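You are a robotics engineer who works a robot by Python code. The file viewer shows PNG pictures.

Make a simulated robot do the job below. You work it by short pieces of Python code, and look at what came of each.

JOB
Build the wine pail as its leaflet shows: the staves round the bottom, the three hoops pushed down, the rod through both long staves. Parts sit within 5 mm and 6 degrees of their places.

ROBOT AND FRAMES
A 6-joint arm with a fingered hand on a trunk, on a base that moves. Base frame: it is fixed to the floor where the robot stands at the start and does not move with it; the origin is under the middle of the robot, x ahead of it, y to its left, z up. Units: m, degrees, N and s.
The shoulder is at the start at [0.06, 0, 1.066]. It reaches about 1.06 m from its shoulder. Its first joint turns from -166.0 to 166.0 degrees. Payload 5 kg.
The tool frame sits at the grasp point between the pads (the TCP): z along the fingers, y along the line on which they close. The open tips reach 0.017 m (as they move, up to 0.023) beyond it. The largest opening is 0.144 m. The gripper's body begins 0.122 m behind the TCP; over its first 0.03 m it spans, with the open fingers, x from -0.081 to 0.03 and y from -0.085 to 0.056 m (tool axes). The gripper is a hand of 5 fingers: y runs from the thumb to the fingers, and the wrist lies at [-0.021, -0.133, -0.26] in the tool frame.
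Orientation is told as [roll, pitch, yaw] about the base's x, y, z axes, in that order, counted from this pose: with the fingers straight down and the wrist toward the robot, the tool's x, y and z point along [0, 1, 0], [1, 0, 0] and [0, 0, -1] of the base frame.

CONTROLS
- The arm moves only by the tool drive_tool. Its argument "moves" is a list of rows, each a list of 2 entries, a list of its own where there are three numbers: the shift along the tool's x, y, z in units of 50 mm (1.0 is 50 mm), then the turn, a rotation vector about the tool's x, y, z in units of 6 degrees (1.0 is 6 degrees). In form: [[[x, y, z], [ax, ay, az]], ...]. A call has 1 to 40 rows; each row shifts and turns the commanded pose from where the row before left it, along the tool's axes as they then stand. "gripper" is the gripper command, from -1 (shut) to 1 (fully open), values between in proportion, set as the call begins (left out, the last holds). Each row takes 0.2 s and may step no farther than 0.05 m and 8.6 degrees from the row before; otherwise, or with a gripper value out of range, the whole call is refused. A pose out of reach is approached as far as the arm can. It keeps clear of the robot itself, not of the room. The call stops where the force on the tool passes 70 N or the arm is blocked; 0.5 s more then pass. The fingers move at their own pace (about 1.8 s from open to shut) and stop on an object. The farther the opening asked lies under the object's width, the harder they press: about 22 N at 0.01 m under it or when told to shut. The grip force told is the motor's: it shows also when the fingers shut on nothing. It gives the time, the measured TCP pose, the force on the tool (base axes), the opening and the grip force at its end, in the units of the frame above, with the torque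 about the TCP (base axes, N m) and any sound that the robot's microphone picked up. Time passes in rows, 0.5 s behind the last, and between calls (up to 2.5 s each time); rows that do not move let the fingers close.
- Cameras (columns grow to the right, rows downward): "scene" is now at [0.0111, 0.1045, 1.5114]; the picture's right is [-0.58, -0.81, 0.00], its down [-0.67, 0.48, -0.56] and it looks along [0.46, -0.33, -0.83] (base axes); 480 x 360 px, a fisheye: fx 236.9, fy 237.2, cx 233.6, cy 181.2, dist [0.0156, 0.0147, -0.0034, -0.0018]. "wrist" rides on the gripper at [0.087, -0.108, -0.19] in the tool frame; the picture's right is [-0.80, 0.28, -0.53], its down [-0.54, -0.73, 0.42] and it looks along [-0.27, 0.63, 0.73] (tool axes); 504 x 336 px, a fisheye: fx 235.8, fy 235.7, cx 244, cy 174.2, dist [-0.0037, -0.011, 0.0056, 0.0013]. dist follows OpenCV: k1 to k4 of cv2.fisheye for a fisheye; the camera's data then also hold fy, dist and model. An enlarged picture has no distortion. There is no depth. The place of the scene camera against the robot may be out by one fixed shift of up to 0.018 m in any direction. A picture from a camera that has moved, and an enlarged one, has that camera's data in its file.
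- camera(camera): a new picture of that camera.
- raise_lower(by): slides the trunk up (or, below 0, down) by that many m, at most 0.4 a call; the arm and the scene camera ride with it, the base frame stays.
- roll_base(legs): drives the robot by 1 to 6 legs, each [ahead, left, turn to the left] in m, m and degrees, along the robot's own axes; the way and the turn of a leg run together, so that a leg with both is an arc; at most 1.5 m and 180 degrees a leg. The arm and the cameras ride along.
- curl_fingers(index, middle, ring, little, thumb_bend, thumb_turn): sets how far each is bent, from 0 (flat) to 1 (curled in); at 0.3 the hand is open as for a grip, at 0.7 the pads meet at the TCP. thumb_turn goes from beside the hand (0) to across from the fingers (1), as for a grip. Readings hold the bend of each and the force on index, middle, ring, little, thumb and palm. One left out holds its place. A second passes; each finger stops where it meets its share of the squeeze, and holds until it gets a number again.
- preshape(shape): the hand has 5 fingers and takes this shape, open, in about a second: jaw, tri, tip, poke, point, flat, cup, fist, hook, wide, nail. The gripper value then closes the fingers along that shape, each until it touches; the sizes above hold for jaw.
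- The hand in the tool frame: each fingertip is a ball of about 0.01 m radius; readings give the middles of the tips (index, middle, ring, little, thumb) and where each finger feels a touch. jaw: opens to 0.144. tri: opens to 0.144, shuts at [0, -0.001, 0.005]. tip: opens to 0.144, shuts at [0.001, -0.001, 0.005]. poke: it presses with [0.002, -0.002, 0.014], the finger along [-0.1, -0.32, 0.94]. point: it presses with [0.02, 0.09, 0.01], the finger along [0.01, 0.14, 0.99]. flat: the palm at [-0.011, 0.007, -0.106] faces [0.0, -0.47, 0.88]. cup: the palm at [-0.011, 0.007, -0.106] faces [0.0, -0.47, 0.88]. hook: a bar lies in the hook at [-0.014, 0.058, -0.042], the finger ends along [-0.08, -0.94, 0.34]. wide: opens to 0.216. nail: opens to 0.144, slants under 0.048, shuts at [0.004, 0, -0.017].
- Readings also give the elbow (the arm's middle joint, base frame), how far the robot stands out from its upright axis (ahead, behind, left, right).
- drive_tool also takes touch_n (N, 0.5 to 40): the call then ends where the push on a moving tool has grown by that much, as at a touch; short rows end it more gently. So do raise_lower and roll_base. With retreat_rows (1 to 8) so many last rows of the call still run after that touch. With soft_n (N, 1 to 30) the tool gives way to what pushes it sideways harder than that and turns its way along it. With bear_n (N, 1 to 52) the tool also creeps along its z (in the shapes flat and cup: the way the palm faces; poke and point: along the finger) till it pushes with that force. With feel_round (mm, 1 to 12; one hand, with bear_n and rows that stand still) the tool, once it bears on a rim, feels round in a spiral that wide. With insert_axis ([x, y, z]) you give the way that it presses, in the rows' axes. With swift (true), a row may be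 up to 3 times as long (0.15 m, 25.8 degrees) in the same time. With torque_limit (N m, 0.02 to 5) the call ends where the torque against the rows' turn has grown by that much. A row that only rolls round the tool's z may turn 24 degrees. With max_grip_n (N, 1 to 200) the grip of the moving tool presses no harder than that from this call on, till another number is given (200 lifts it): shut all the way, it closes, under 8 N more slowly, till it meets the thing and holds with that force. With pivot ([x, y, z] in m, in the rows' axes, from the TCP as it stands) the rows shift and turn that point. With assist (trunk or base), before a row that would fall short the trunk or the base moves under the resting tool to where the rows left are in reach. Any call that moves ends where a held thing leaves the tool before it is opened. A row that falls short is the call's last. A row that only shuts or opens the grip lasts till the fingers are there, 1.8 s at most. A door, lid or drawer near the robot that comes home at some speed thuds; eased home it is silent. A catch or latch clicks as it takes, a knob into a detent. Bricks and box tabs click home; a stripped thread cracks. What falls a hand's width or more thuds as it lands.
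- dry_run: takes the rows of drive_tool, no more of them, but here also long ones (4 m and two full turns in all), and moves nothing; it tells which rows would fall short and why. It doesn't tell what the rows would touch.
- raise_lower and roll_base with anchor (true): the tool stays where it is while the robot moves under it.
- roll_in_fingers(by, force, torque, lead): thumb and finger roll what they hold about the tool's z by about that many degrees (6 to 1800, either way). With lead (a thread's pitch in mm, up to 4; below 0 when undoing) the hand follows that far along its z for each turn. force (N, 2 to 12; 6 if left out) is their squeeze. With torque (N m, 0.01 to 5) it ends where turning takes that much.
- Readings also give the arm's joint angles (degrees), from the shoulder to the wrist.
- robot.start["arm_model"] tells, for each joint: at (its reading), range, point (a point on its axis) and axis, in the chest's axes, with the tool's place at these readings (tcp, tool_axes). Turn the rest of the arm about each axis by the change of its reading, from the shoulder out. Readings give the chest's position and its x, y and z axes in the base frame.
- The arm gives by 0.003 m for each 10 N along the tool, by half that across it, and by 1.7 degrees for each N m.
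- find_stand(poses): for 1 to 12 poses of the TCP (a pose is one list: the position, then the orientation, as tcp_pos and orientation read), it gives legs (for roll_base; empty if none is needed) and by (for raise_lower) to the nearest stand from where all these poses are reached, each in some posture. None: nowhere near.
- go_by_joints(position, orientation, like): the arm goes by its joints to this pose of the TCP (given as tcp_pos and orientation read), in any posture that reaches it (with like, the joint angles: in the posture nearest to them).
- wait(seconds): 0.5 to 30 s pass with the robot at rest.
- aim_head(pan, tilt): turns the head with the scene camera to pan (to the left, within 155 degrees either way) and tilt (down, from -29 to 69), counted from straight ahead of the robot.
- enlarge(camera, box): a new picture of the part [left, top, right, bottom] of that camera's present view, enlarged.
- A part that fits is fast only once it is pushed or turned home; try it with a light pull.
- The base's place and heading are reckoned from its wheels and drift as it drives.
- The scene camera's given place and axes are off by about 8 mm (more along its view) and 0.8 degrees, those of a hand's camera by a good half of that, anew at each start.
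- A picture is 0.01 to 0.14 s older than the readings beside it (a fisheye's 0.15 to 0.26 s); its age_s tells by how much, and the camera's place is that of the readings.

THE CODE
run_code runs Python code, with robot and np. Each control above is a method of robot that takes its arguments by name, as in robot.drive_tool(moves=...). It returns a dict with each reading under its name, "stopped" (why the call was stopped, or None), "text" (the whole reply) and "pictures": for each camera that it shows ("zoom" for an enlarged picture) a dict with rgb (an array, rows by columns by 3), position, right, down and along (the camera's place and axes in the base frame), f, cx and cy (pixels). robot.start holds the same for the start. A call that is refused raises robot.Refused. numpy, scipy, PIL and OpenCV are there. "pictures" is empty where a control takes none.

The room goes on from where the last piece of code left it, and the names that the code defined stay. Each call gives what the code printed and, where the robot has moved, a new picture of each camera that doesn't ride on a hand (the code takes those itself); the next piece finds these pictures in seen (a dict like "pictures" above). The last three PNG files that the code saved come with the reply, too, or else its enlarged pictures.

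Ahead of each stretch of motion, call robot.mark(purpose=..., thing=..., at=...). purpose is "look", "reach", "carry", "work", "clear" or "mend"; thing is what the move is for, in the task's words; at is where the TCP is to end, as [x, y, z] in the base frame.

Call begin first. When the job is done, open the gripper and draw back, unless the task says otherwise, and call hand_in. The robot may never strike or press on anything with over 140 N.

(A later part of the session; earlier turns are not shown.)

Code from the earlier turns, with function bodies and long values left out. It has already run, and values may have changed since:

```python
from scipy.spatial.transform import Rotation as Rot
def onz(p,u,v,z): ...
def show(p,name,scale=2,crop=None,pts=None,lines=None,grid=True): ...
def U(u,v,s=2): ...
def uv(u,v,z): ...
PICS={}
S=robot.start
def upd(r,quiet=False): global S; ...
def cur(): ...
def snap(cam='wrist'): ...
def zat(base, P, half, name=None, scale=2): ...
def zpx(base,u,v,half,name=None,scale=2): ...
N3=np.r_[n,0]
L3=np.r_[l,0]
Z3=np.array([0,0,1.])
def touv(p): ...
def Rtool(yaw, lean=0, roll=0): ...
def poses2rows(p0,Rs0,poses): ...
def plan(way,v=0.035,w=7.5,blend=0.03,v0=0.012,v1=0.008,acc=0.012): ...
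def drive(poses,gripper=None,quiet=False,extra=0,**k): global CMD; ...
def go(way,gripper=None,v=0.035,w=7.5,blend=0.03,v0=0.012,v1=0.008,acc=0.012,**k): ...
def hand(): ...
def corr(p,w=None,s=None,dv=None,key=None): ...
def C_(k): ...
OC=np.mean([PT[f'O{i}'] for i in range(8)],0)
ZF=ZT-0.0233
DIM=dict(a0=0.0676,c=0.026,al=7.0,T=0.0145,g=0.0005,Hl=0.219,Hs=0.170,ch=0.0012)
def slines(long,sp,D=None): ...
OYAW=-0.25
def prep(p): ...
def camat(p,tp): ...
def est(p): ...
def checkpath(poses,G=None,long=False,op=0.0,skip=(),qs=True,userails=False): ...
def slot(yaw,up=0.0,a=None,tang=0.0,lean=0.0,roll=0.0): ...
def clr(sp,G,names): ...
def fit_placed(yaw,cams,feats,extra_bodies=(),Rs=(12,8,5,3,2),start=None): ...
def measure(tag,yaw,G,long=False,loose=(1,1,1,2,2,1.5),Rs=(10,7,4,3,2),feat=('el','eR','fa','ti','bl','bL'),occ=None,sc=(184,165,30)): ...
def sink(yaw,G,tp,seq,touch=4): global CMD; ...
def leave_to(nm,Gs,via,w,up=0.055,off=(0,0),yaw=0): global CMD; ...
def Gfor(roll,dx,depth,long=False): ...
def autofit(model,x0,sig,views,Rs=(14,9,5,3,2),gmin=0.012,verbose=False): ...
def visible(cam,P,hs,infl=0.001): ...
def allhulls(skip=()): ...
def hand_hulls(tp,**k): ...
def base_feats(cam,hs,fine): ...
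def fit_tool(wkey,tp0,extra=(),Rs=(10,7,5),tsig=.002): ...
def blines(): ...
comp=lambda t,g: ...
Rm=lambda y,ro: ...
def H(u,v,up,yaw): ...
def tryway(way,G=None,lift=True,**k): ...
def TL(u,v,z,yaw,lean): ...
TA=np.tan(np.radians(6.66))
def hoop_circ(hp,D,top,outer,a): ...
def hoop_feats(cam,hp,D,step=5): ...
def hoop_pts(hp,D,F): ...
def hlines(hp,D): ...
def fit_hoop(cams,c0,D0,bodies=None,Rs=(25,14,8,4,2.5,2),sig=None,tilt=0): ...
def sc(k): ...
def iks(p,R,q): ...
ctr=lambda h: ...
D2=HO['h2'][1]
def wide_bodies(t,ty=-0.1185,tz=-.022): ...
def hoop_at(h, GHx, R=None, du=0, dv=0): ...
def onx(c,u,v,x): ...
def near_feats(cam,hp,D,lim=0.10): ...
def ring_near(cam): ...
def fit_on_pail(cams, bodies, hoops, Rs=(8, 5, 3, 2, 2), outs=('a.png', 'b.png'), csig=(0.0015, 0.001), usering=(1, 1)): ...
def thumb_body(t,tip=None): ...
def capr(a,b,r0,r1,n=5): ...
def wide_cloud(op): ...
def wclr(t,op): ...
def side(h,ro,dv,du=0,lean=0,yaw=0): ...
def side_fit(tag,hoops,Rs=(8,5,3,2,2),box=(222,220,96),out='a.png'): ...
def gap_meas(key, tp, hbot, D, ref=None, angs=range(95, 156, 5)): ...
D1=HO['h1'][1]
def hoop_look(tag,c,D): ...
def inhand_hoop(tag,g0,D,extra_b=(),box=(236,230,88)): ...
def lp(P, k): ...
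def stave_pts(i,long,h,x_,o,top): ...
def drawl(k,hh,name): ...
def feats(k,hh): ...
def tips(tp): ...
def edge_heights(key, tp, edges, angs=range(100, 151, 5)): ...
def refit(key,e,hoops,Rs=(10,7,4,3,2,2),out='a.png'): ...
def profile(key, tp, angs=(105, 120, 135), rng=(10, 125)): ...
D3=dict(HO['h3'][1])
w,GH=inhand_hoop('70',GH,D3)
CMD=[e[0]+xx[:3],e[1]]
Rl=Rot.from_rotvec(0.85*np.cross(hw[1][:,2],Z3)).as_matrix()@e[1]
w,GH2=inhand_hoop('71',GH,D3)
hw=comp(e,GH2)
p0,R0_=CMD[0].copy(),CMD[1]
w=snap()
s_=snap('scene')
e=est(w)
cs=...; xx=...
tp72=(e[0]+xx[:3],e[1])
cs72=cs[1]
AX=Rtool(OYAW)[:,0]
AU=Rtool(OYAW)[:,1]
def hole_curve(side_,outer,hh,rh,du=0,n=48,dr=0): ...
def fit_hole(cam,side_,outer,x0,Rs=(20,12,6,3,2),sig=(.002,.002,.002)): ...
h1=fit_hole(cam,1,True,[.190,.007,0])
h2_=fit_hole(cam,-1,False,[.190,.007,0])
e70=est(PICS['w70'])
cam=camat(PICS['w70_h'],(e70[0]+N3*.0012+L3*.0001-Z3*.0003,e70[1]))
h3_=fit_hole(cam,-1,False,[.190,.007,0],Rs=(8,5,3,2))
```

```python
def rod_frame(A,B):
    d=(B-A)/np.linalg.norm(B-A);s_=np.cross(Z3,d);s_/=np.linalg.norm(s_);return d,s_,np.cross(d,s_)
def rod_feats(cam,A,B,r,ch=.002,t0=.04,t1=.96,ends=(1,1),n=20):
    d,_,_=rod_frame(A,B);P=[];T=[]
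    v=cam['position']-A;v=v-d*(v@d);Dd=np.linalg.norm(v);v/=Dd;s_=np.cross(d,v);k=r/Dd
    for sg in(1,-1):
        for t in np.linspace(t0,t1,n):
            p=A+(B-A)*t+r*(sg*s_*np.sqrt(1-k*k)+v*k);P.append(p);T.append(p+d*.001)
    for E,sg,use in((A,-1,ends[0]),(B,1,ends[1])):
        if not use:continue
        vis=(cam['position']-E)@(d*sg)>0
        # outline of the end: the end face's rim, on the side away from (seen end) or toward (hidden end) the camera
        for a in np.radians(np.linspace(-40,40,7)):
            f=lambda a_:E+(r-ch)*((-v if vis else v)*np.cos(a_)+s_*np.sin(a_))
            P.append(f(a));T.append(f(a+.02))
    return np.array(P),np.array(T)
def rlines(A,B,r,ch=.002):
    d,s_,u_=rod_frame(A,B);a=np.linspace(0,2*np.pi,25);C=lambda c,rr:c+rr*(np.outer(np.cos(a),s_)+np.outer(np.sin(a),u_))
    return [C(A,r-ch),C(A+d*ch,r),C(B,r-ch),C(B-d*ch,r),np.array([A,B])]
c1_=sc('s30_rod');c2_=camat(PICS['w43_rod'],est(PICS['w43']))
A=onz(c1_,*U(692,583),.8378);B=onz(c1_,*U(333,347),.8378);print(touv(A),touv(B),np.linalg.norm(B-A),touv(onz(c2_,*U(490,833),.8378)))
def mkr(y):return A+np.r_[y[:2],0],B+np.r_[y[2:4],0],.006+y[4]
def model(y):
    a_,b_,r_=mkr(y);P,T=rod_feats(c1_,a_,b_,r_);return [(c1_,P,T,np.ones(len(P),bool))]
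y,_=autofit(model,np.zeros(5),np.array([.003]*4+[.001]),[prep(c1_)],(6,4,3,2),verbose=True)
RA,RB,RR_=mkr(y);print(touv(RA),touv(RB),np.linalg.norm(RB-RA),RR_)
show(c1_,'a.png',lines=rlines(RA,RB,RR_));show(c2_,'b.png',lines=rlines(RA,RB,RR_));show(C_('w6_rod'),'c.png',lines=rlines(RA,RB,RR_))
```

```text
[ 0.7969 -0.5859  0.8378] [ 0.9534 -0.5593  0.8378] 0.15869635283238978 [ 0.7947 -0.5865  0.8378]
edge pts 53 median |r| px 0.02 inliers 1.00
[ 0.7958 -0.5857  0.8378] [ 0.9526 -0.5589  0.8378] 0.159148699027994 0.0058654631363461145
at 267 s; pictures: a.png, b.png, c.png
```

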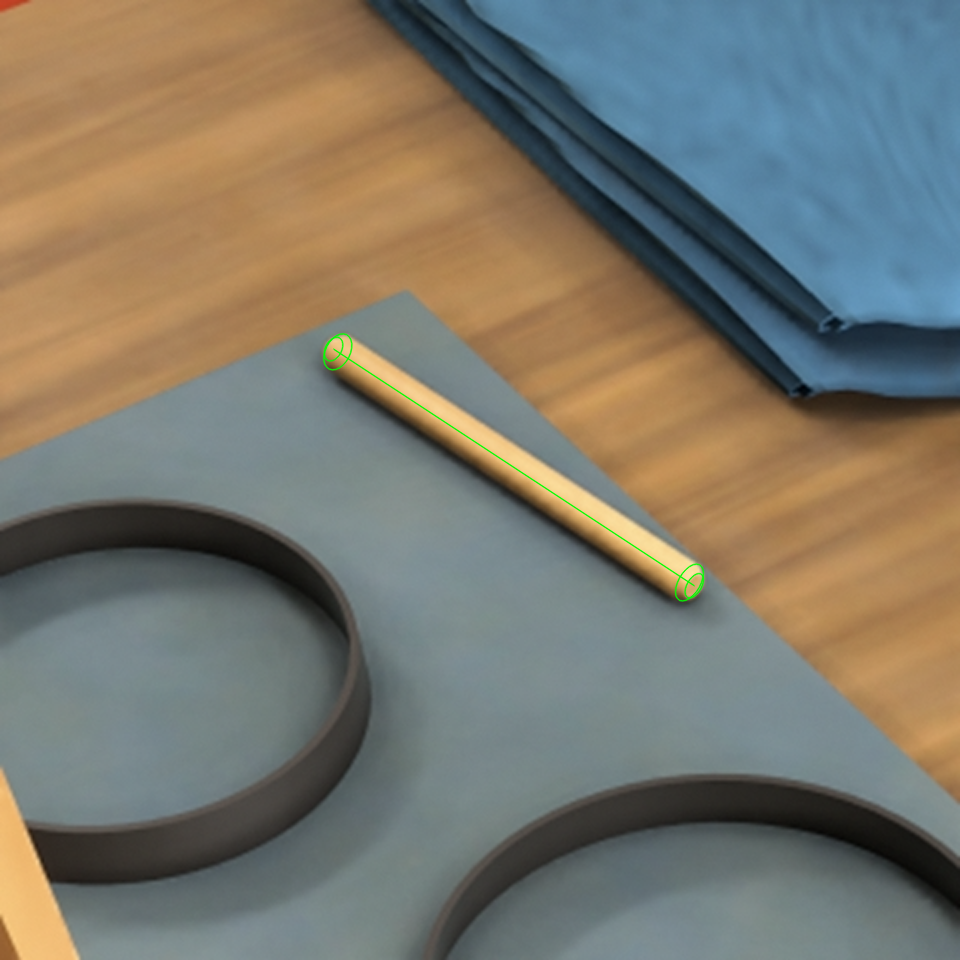

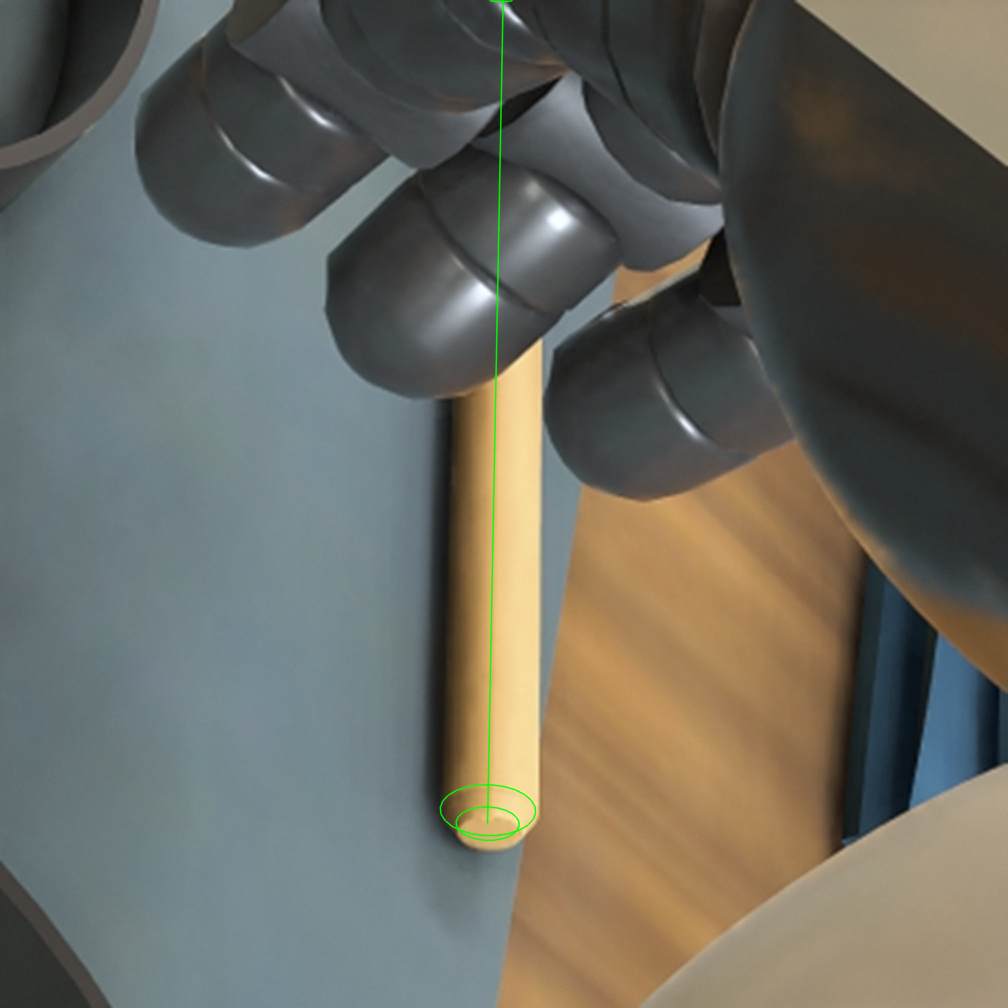

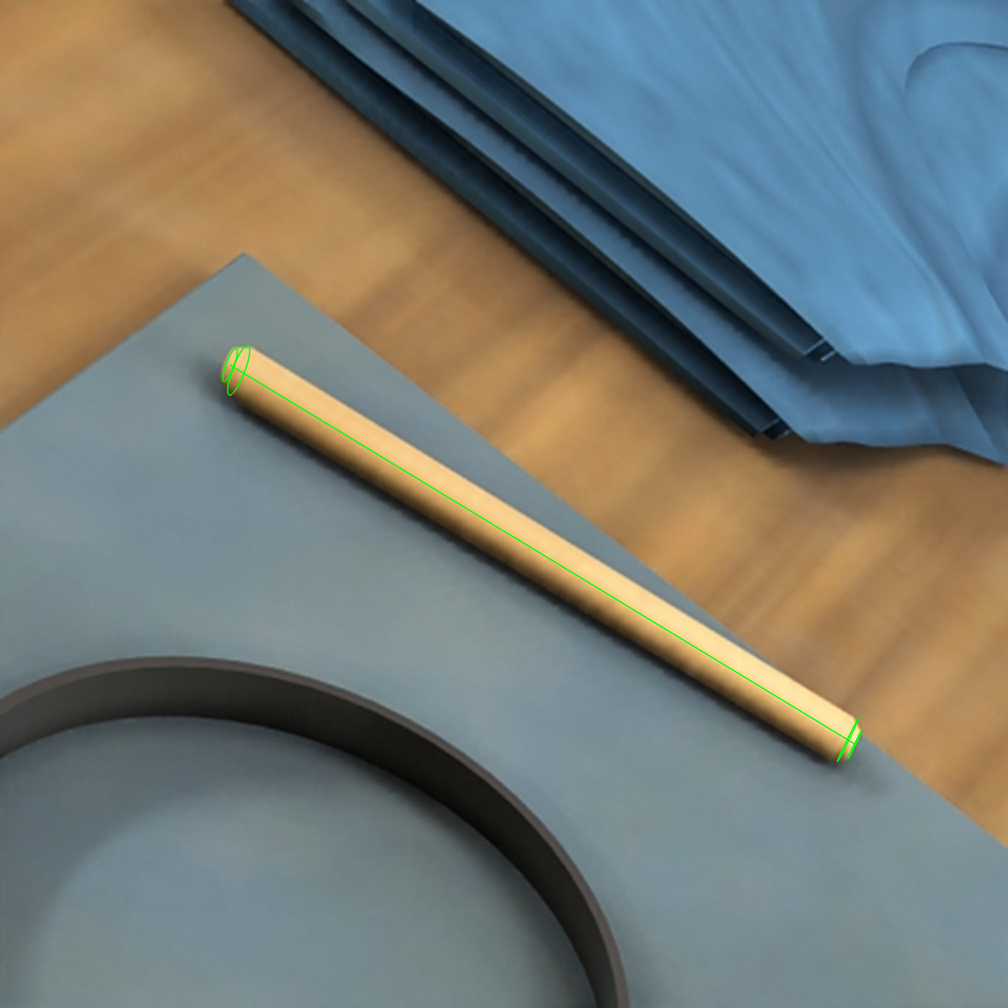

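```python
print('cloth corners',touv(onz(c1_,*U(800,392),.82)),touv(onz(c1_,*U(375,5),.82)),'mat edge',touv(onz(c1_,*U(407,291),.832)),touv(onz(c1_,*U(950,795),.832)))
CMD=[tp72[0].copy(),tp72[1]];p0,R0_=CMD[0].copy(),CMD[1]
robot.mark(purpose='clear',thing='small hoop',at=list(map(float,p0+Z3*.088)))
drive([],gripper=0.52,extra=2,quiet=True);print(S['contact_force'],S['finger forces'],S['gripper_width'])
way=[(p0+Z3*.075,R0_),(p0+Z3*.10-L3*.035+N3*.008,Rtool(-6,0,6))]
poses=plan([tuple(CMD)]+way,v=0.028,blend=0.02,v0=0.007,acc=0.007,v1=0.01)
cl2=[min(v for k,v in wclr(t,.164).items() if k!='zmin') for t in poses];print(cl2);assert min(cl2)>5
r=drive(poses)
s_=snap('scene');PICS['s73']=s_;PICS['s73_p']=zat(s_,ctr(.11),50,'b.png')
r=upd(robot.preshape(shape='tri'),True);hand()
dR=(RB-RA)/np.linalg.norm(RB-RA);yawR=np.degrees(np.arctan2(dR@L3,dR@N3))-90;RRod=Rtool(yawR);print(yawR,RRod[:,0],dR)
hov=(RA+dR*.017+Z3*.038,RRod)
way=[(uv(.70,-.40,1.06),Rtool(-30,0,4)),(hov[0]+Z3*.06+L3*.015-N3*.008,Rtool(yawR+5)),hov]
poses=plan([tuple(CMD)]+way,v=0.034,w=7,blend=0.03,v0=0.01,acc=0.008,v1=0.006)
checkpath(poses,op=0.03);print([min(v for k,v in wclr(t,.144).items() if k!='zmin') for t in poses])
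print(robot.dry_run(moves=poses2rows(CMD[0],CMD[1],poses))['text'].split('\n')[0][:200])
```

```text
cloth corners [ 0.8688 -0.6797  0.82  ] [ 1.1311 -0.6869  0.82  ] mat edge [ 0.971  -0.5979  0.832 ] [ 0.6866 -0.5966  0.832 ]
[-0.4, -0.5, -0.3] [0.1, 0.0, 0.1, 0.1, 0.1, 0.0] 0.1641
[11, 13, 21, 42, 53, 50, 51]
{'stopped': None, 'clock': 270.3, 'tcp_pos': [0.5932, -0.4047, 1.0775], 'orientation': [-5.7, -0.3, -17.1], 'contact_force': [0.1, 1.0, 1.1], 'wrist_torque': [-0.02, 0.01, -0.03], 'gripper_width': 0.1642, 'finger_force': 0.1, 'joint angles': [7.3, -19.5, 0.0, 113.4, -19.9, 56.8, -16.7], 'chest position': [0.0937, -0.2419, 0.9786]}
   joints allow a turn about the tool's z of : [130.0, -110.0]
rows 7 uvz [ 0.6605 -0.2818  1.0775] err mm [-3.1612 -1.9063  0.295 ] deg [ 0.1982 -0.3751  0.1008]
{'shape': 'tri', 'bend': [0.3, 0.3, 0.93, 0.93, 0.33, 0.98], 'finger forces': [0.1, 0.0, 0.0, 0.0, 0.0, 0.1], 'fingertips': [[0.012, 0.0824, 0.0036], [-0.0129, 0.082, 0.0052], [-0.0356, -0.0104, -0.0736], [-0.0521, -0.0129, -0.081], [-0.0002, -0.0823, 0.0025]], 'gripper_width': 0.1365, 'finger_force': 0.0}
-80.30718680367369 [ 0.9997 -0.0263  0.    ] [ 0.9997 -0.0263  0.    ]
16 rows; clear mm {('hand', 90): (17.2, 2)}
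q min [  7. -18.  80. -56.  54. -15.   0.] max [ 22.  32. 112. -21.  63.  61.   0.] step [3. 6. 5. 4. 3. 8. 0.] min|j6| 54.0
[37, 30, 20, 28, 44, 47, 56, 79, 103, 106, 129, 132, 130, 127, 117, 117]
every row is in reach
at 272 s; pictures: scene, b.png
```

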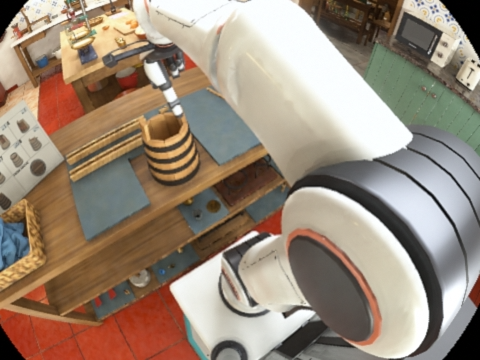

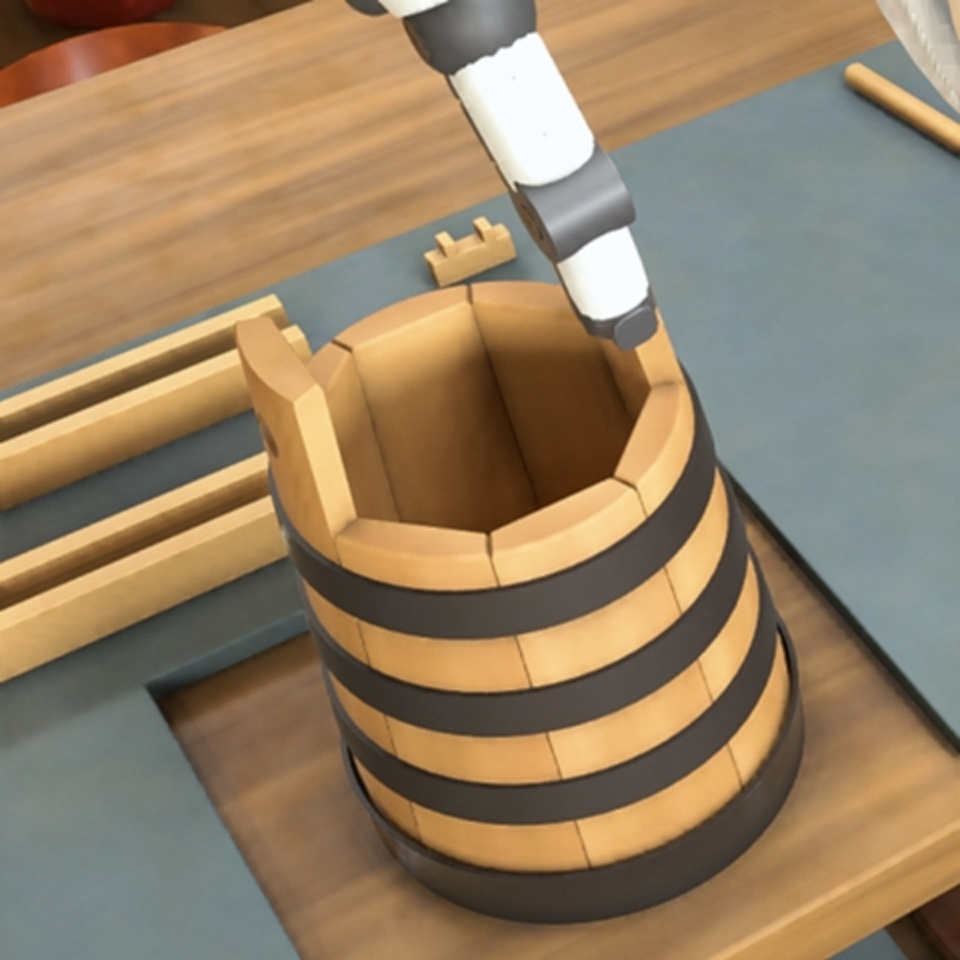

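```python
robot.mark(purpose='reach',thing='rod',at=list(map(float,RA+dR*.017+Z3*.008)))
r=drive(poses,gripper=-0.62,extra=1);hand()
w=snap();PICS['w74']=w;show(w,'b.png');e=est(w)
PICS['w74_r']=zat(camat(w,e)|{'cam':'wrist'},(RA+RB)/2,92)
cam=camat(PICS['w74_r'],e)
A,B=RA.copy(),RB.copy()
def model(y):
    a_,b_,r_=mkr(y);P,T=rod_feats(cam,a_,b_,r_,t0=.06);return [(cam,P,T,np.ones(len(P),bool))]
y,_=autofit(model,np.zeros(5),np.array([.003]*4+[.001]),[prep(cam)],(12,8,5,3,2),verbose=True)
RA2,RB2,RR2=mkr(y);print(touv(RA2),touv(RB2),np.linalg.norm(RB2-RA2),RR2,'tool',touv(e[0]))
show(cam,'a.png',lines=rlines(RA2,RB2,RR2))
```

```text
{'stopped': None, 'clock': 276.5, 'tcp_pos': [0.6816, -0.73, 0.8787], 'orientation': [0.4, 0.1, -91.4], 'contact_force': [-0.4, 0.4, 0.2], 'wrist_torque': [0.02, 0.01, -0.02], 'gripper_width': 0.0277, 'finger_force': 0.1, 'joint angles': [22.4, 31.5, 0.0, 81.1, -56.1, 61.2, 61.9], 'chest position': [0.0943, -0.2421, 0.9792]}
   joints allow a turn about the tool's z of : [60.0, -40.0]
rows 17 uvz [ 0.8104 -0.5837  0.8787] err mm [-2.2417 -0.415   2.9   ] deg [ 0.0898 -0.4024  0.1068]
{'shape': 'tri', 'bend': [0.62, 0.63, 0.95, 0.96, 0.63, 1.0], 'finger forces': [0.1, 0.1, 0.1, 0.1, 0.0, 0.1], 'fingertips': [[0.0119, 0.0237, 0.0061], [-0.0112, 0.0234, 0.0056], [-0.0349, -0.0101, -0.0775], [-0.0517, -0.0125, -0.0883], [0.0002, -0.0248, 0.0041]], 'gripper_width': 0.0277, 'finger_force': 0.1}
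edge pts 53 median |r| px 0.01 inliers 1.00
[ 0.7995 -0.5873  0.8378] [ 0.9525 -0.5612  0.8378] 0.15523327299839565 0.005982040653727389 tool [ 0.8111 -0.5832  0.8785]
at 276 s; pictures: scene, b.png, a.png
```

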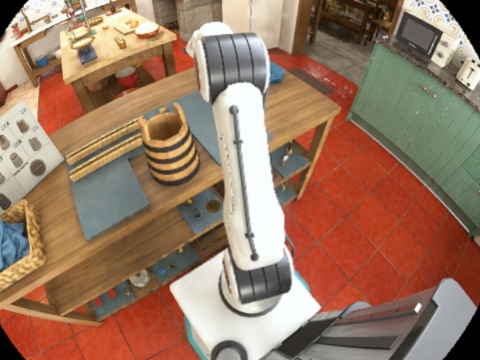

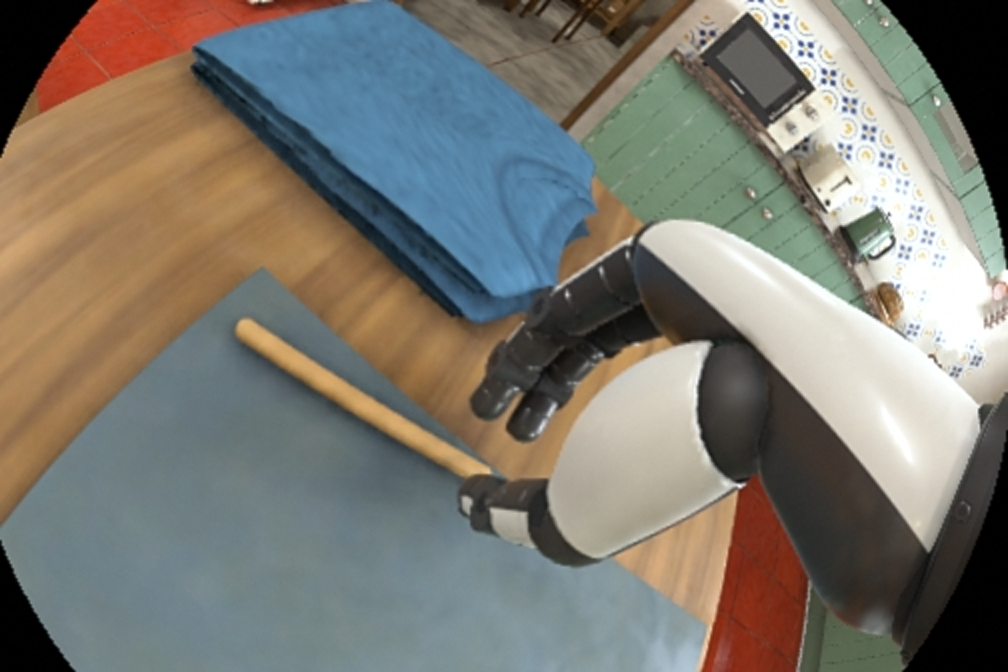

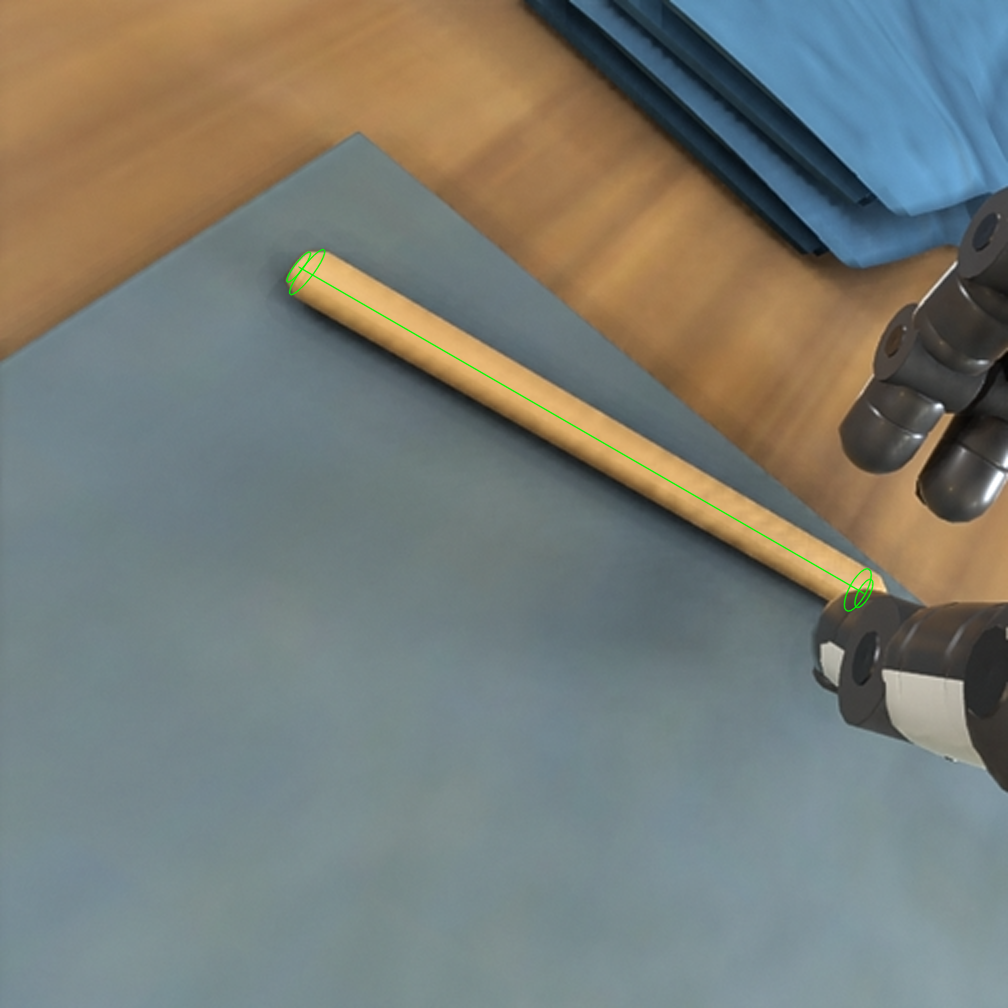

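```python
dR=(RB2-RA2)/np.linalg.norm(RB2-RA2);LR=0.159;RA3=RB2-dR*LR
yawR=np.degrees(np.arctan2(dR@L3,dR@N3))-90;RRod=Rtool(yawR,-2)
CMD=[e[0].copy(),e[1]]
g=RA3+dR*.0175+RRod[:,1]*0.0008;g[2]=0.8477
r=go([(g+Z3*.006,RRod)],v=0.011,v0=0.007,v1=0.005,acc=0.004,quiet=True)
r=drive([(g+Z3*z_,RRod) for z_ in (.003,0,-.002,-.004,-.006)],touch_n=3);hand()
w=snap();PICS['w75']=w;PICS['w75_r']=zat(camat(w,est(w))|{'cam':'wrist'},RA3+dR*.02,40,'a.png')
```

```text
{'stopped': "stopped in row 2: the force on the tool changed by as much as was asked; the commanded pose now lies on the row's line, as far along as the tool got", 'clock': 278.5, 'tcp_pos': [0.6824, -0.7332, 0.85], 'orientation': [-0.1, -1.8, -91.5], 'contact_force': [0.1, 0.3, 0.6], 'wrist_torque': [-0.01, -0.02, 0.01], 'gripper_width': 0.0272, 'finger_force': 0.0, 'joint angles': [21.9, 33.4, 0.0, 82.7, -59.6, 58.7, 67.3], 'chest position': [0.0943, -0.242, 0.9791]}
   touch : [None, None, None, None, [0.0054, -0.0287, 0.0187]]
   joints allow a turn about the tool's z of : [60.0, -40.0]
   stopped in row 2 : the force on the tool changed by as much as was asked; the commanded pose now lies on the row's line, as far along as the tool got
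rows 5 uvz [ 0.8118 -0.5867  0.85  ] err mm [0. 0. 0.] deg [0. 0. 0.]
{'shape': 'tri', 'bend': [0.62, 0.63, 0.95, 0.96, 0.63, 1.0], 'finger forces': [0.0, 0.0, 0.0, 0.0, 0.7, 0.0], 'fingertips': [[0.0119, 0.0237, 0.0061], [-0.0112, 0.0234, 0.0056], [-0.0349, -0.0101, -0.0775], [-0.0517, -0.0125, -0.0883], [0.0002, -0.0248, 0.0041]], 'gripper_width': 0.0272, 'finger_force': 0.0}
at 279 s; pictures: scene, a.png
```

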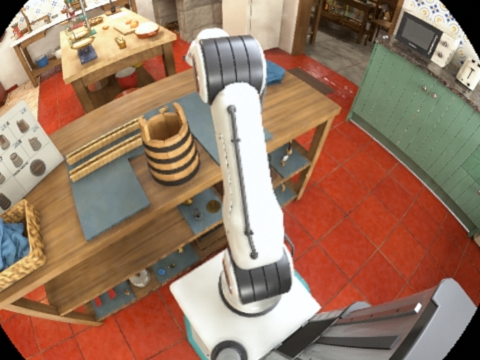

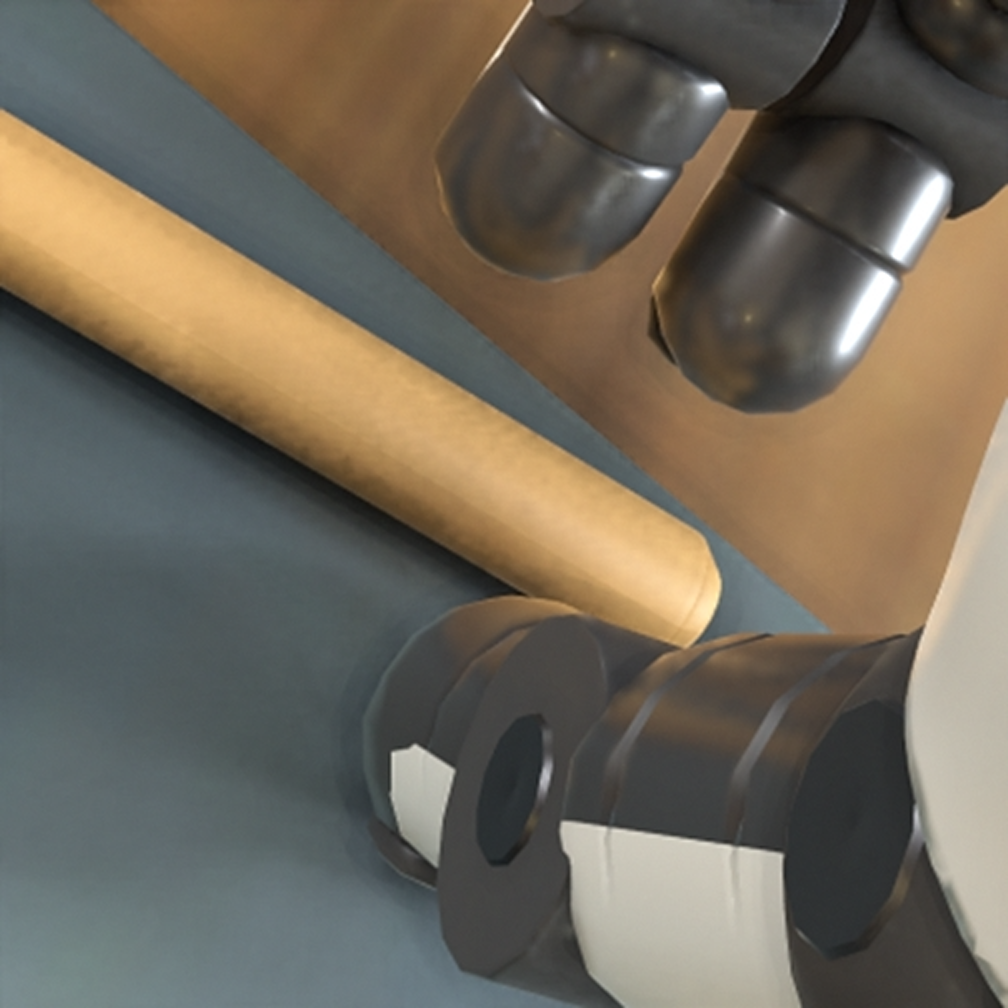

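```python
import inspect
print(cur())
print(S.keys())
print(S['text'])
```

```text
(array([ 0.6824, -0.7332,  0.85  ]), array([[ 0.9997, -0.0262, -0.0026],
       [-0.0262, -0.9992, -0.0314],
       [-0.0017,  0.0314, -0.9995]]))
dict_keys(['stopped', 'text', 'clock', 'tcp_pos', 'orientation', 'contact_force', 'wrist_torque', 'gripper_width', 'finger_force', 'shape', 'bend', 'finger forces', 'fingertips', 'touch', 'joint angles', 'elbow', "joints allow a turn about the tool's z of", 'trunk travel left (down, up)', 'robot x, y, heading', 'stands out', 'chest position', 'chest axes', 'head pan, tilt', 'stopped in row 2', 'pictures'])
clock: 278.5
tcp_pos: [0.6824, -0.7332, 0.85]
orientation: [-0.1, -1.8, -91.5]
contact_force: [0.1, 0.3, 0.6]
wrist_torque: [-0.01, -0.02, 0.01]
gripper_width: 0.0272
finger_force: 0.0
shape: tri
bend: [0.62, 0.63, 0.95, 0.96, 0.63, 1.0]
finger forces: [0.0, 0.0, 0.0, 0.0, 0.7, 0.0]
fingertips: [[0.0119, 0.0237, 0.0061], [-0.0112, 0.0234, 0.0056], [-0.0349, -0.0101, -0.0775], [-0.0517, -0.0125, -0.0883], [0.0002, -0.0248, 0.0041]]
touch: [-, -, -, -, [0.0054, -0.0287, 0.0187]]
joint angles: [21.9, 33.4, 0.0, 82.7, -59.6, 58.7, 67.3]
elbow: [0.3421, -0.3805, 1.2533]
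joints allow a turn about the tool's z of: [60.0, -40.0]
trunk travel left (down, up): [-0.389, 0.201]
robot x, y, heading: [0.0936, -0.2425, -11.6]
stands out: [0.756, 0.319, 0.319, 0.445]
chest position: [0.0943, -0.242, 0.9791]
chest axes: [[0.98, -0.1989, -0.0013], [0.1989, 0.98, 0.0004], [0.0012, -0.0006, 1.0]]
head pan, tilt: [-35.8, 55.7]
stopped in row 2: the force on the tool changed by as much as was asked; the commanded pose now lies on the row's line, as far along as the tool got
at 279 s; pictures: none, as the robot has not moved
```

```python
w=snap('wrist')
show(w,'w76.png',2)
p,R=cur()
z=zat(w,p+R@np.array([0,0,.01]),50,'w76z.png')
print(RA3,RB2,dR,LR)
for P in (RA3,RB2): print(R.T@(P-p))
```

```text
[ 0.6664 -0.7313  0.8378] [ 0.8253 -0.7356  0.8378] [ 0.9996 -0.0271  0.    ] 0.159
[-0.016  -0.0019  0.0122]
[ 0.143  -0.0018  0.0119]
at 279 s; pictures: w76.png, w76z.png
```

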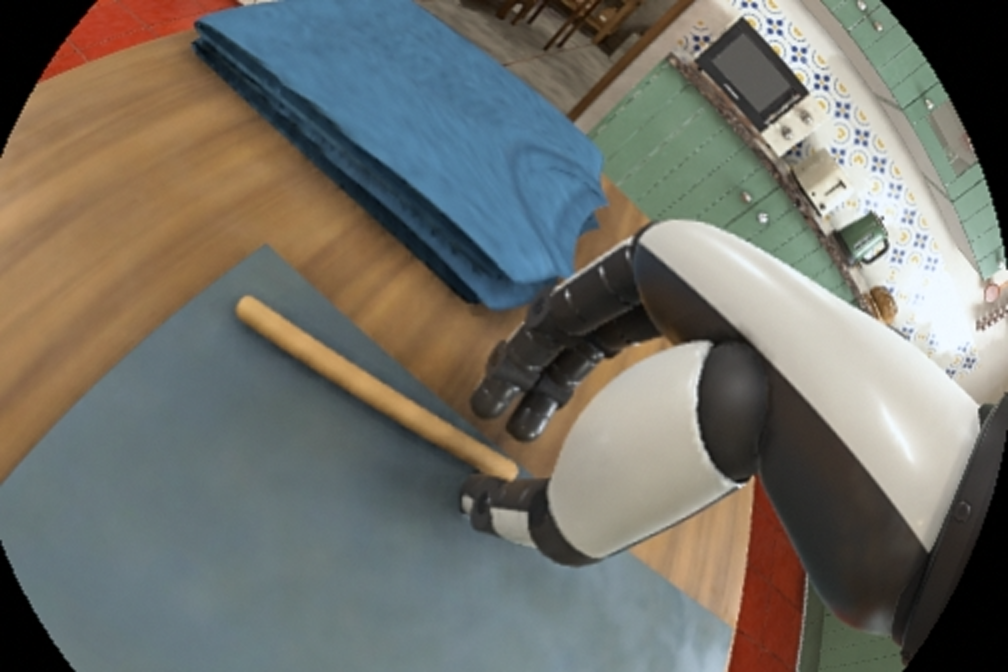

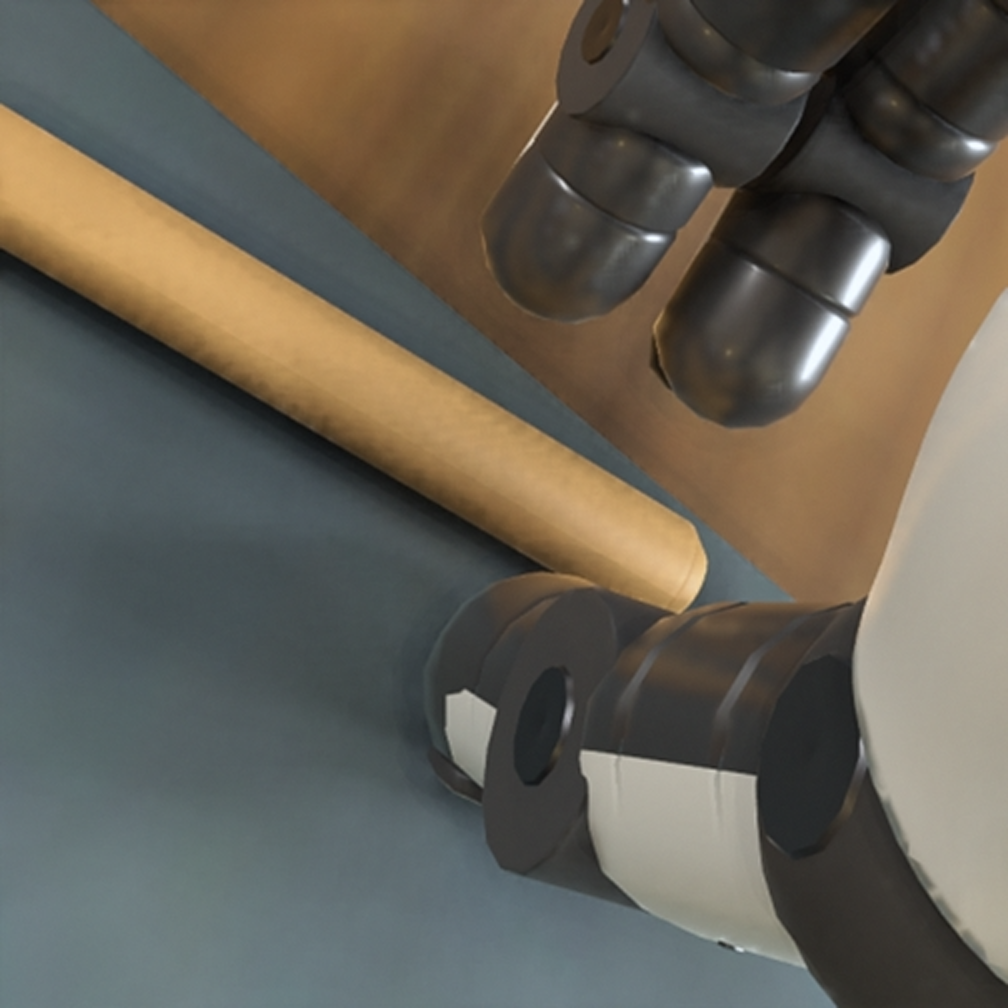

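```python
p,R=cur()
e=est(w);print('est-p',(e[0]-p)*1000, np.degrees(Rot.from_matrix(R.T@e[1]).as_rotvec()))
print(yawR)
RG=Rtool(yawR,6)
PG=p+np.array([0,0,-0.003])
robot.mark(purpose='reach',thing='rod',at=[round(float(x),4) for x in PG])
r=go([(PG,RG)],w=3.0,touch_n=4)
hand();print(S['touch'],S['contact_force'],S['stopped'])
w=snap('wrist');p,R=cur()
z=zat(w,p+R@np.array([0,0,.01]),50,'w77z.png')
```

```text
est-p [ 0.7529  0.1137 -0.3966] [-0.0177 -0.0064  0.0229]
-80.35272351952776
{'stopped': None, 'clock': 280.0, 'tcp_pos': [0.6836, -0.7326, 0.848], 'orientation': [-0.1, 5.8, -91.7], 'contact_force': [-0.2, 0.0, -0.6], 'wrist_torque': [-0.02, 0.01, 0.0], 'gripper_width': 0.0275, 'finger_force': 0.1, 'joint angles': [24.4, 36.1, 0.0, 76.5, -49.2, 62.5, 55.3], 'chest position': [0.0944, -0.2422, 0.9792]}
   joints allow a turn about the tool's z of : [50.0, -130.0]
rows 5 uvz [ 0.8129 -0.5859  0.848 ] err mm [1.2 0.6 1. ] deg [-0.1971  0.1051 -0.137 ]
{'shape': 'tri', 'bend': [0.62, 0.63, 0.95, 0.96, 0.63, 1.0], 'finger forces': [0.0, 0.1, 0.0, 0.0, 0.1, 0.0], 'fingertips': [[0.0119, 0.0237, 0.0061], [-0.0112, 0.0234, 0.0056], [-0.0349, -0.0101, -0.0775], [-0.0517, -0.0125, -0.0883], [0.0002, -0.0248, 0.0041]], 'gripper_width': 0.0275, 'finger_force': 0.1}
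Traceback (most recent call last):
  File "code174", line 8, in <module>
    hand();print(S['touch'],S['contact_force'],S['stopped'])
                 ~^^^^^^^^^
KeyError: 'touch'
at 280 s; pictures: scene
```

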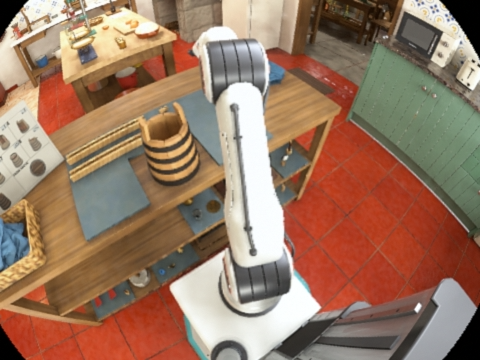

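```python
w=snap('wrist');p,R=cur()
e=est(w);print('est-p',(e[0]-p)*1000)
cw=camat(corr(w),e)
z=zat(w,p+R@np.array([0.01,0,.01]),60)
cz=camat(corr(z),e)
def sph(c,r,cam):
    v=cam['position']-c;v/=np.linalg.norm(v);a=np.cross(v,[0,0,1.]);a/=np.linalg.norm(a);b=np.cross(v,a);t=np.linspace(0,2*np.pi,40)
    return c+r*(np.outer(np.cos(t),a)+np.outer(np.sin(t),b))
L=rlines(RA3,RB2,.006)+[sph(e[0]+e[1]@np.array(t),.01,cz) for t in (S['fingertips'][0],S['fingertips'][1],S['fingertips'][4])]
show(cz,'w77z.png',2,lines=L)
for P in (RA3,RB2): print(e[1].T@(P-e[0]))
```

```text
est-p [ 1.4732 -0.6023 -0.0471]
[-0.0187 -0.0004  0.0103]
[ 0.1403 -0.0007  0.0099]
at 280 s; pictures: w77z.png
```

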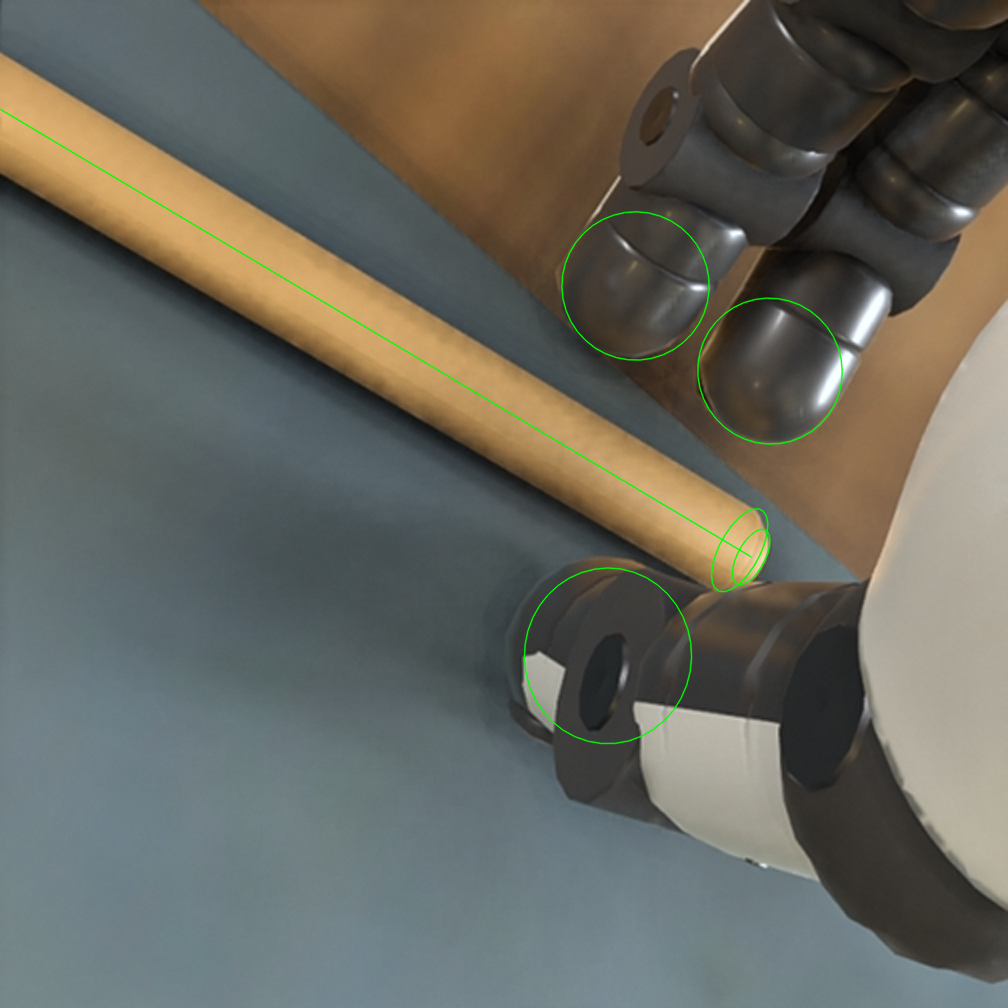

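```python
r=drive([(CMD[0]+[0,0,-.0015],CMD[1])],gripper=-1,extra=5,max_grip_n=15)
hand();print(S.get('touch'),S['contact_force'],S['stopped'])
w=snap('wrist');p,R=cur();e=est(w)
z=zat(w,p+R@np.array([0.01,0,.01]),60)
cz=camat(corr(z),e)
L=rlines(RA3,RB2,.006)
show(cz,'w78z.png',2,lines=L)
show(camat(corr(w),e),'w78.png',2,lines=L)
```

```text
{'stopped': None, 'clock': 281.7, 'tcp_pos': [0.6845, -0.7362, 0.8509], 'orientation': [0.0, 5.4, -92.0], 'contact_force': [0.0, -5.6, 6.0], 'wrist_torque': [-0.11, 0.14, -0.07], 'gripper_width': 0.0055, 'finger_force': 11.1, 'joint angles': [24.5, 36.0, 0.0, 76.4, -49.7, 62.4, 55.8], 'chest position': [0.094, -0.2424, 0.9793]}
   mean force : [-0.8, -4.06, 3.72]
   touch : [[0.0172, 0.0127, 0.0156], [-0.0124, 0.0074, 0.0083], None, None, [-0.0001, 0.0002, 0.0074]]
   joints allow a turn about the tool's z of : [50.0, -130.0]
rows 6 uvz [ 0.8145 -0.5892  0.8509] err mm [ 2.1 -3.   5.4] deg [-0.5997  0.0186 -0.4473]
{'shape': 'tri', 'bend': [0.65, 0.68, 0.97, 0.99, 0.72, 1.0], 'finger forces': [9.2, 4.9, 0.0, 0.0, 10.1, 0.1], 'fingertips': [[0.0136, 0.0156, 0.007], [-0.0127, 0.0138, 0.0035], [-0.0347, -0.0107, -0.0829], [-0.0506, -0.0099, -0.0927], [0.0004, -0.005, 0.0013]], 'gripper_width': 0.0055, 'finger_force': 11.1}
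[[0.0172, 0.0127, 0.0156], [-0.0124, 0.0074, 0.0083], None, None, [-0.0001, 0.0002, 0.0074]] [0.0, -5.6, 6.0] None
at 282 s; pictures: scene, w78z.png, w78.png
```

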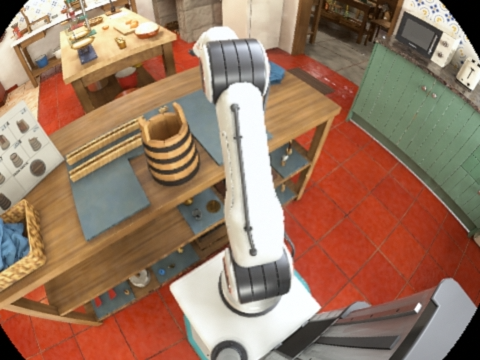

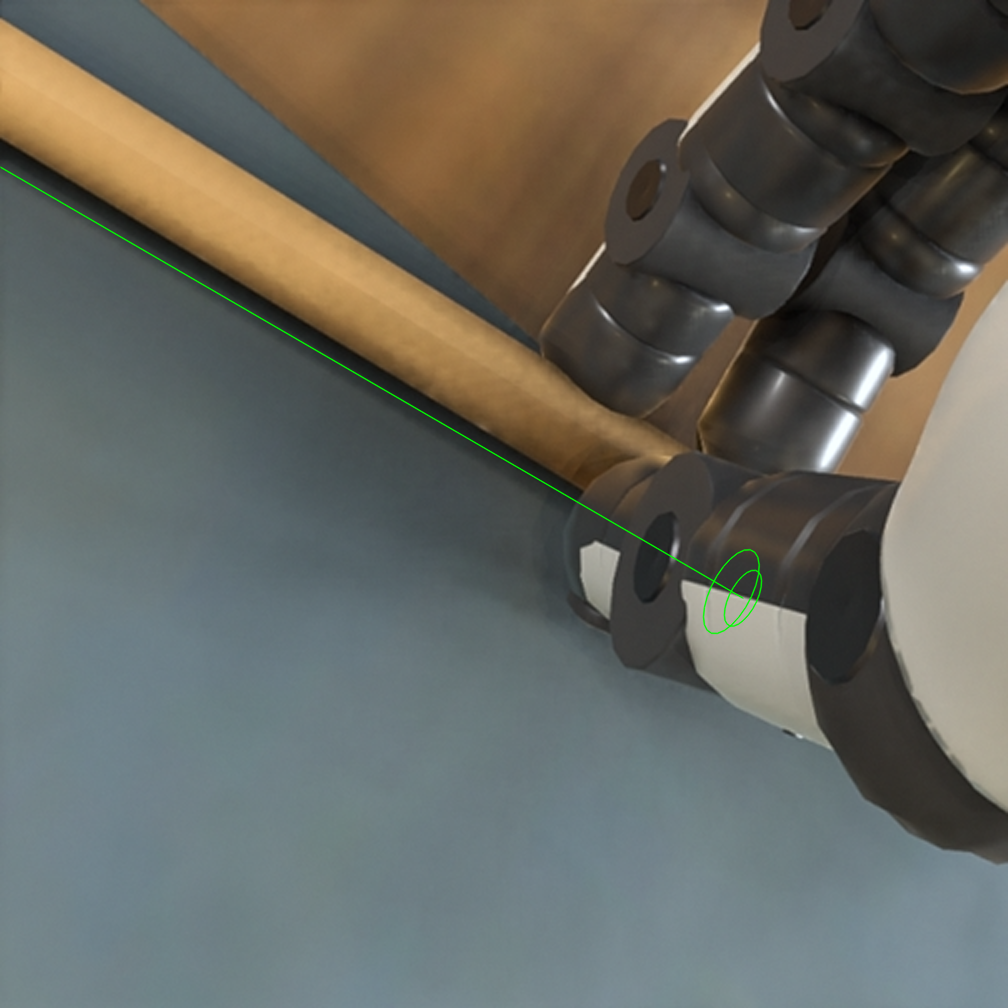

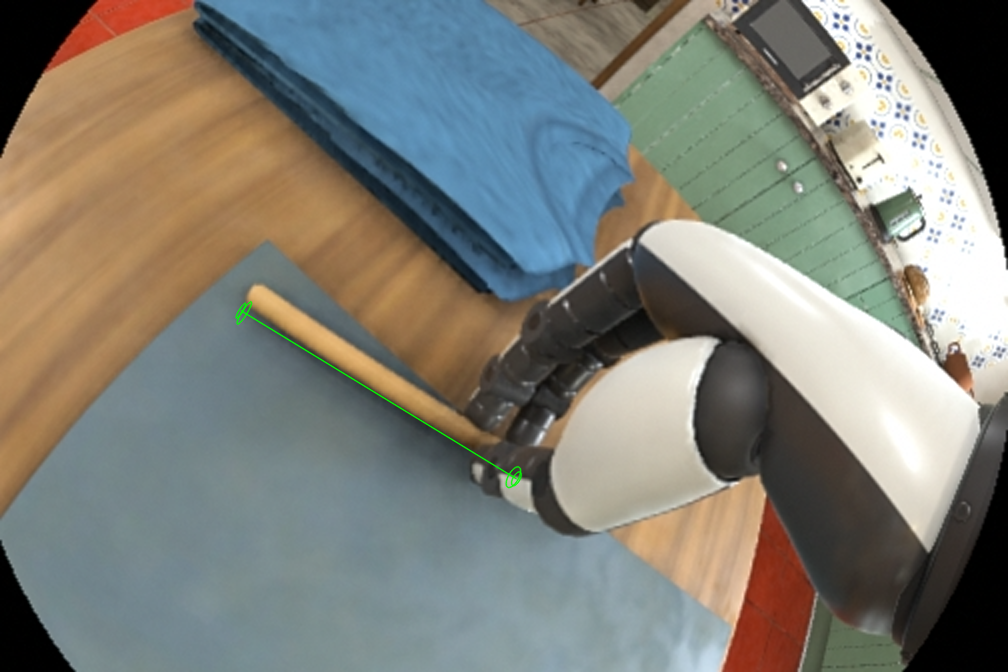

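```python
cw=camat(corr(w),e)
z2=zat(w,(RA3+RB2)/2+[0.02,-0.005,0],70)
cz2=camat(corr(z2),e)
show(cz2,'w78b.png',2)
z3=zat(w,e[0]+e[1]@np.array([0.012,0.012,.014]),25)
cz3=camat(corr(z3),e)
show(cz3,'w78c.png',2)
```

```text
at 282 s; pictures: w78b.png, w78c.png
```

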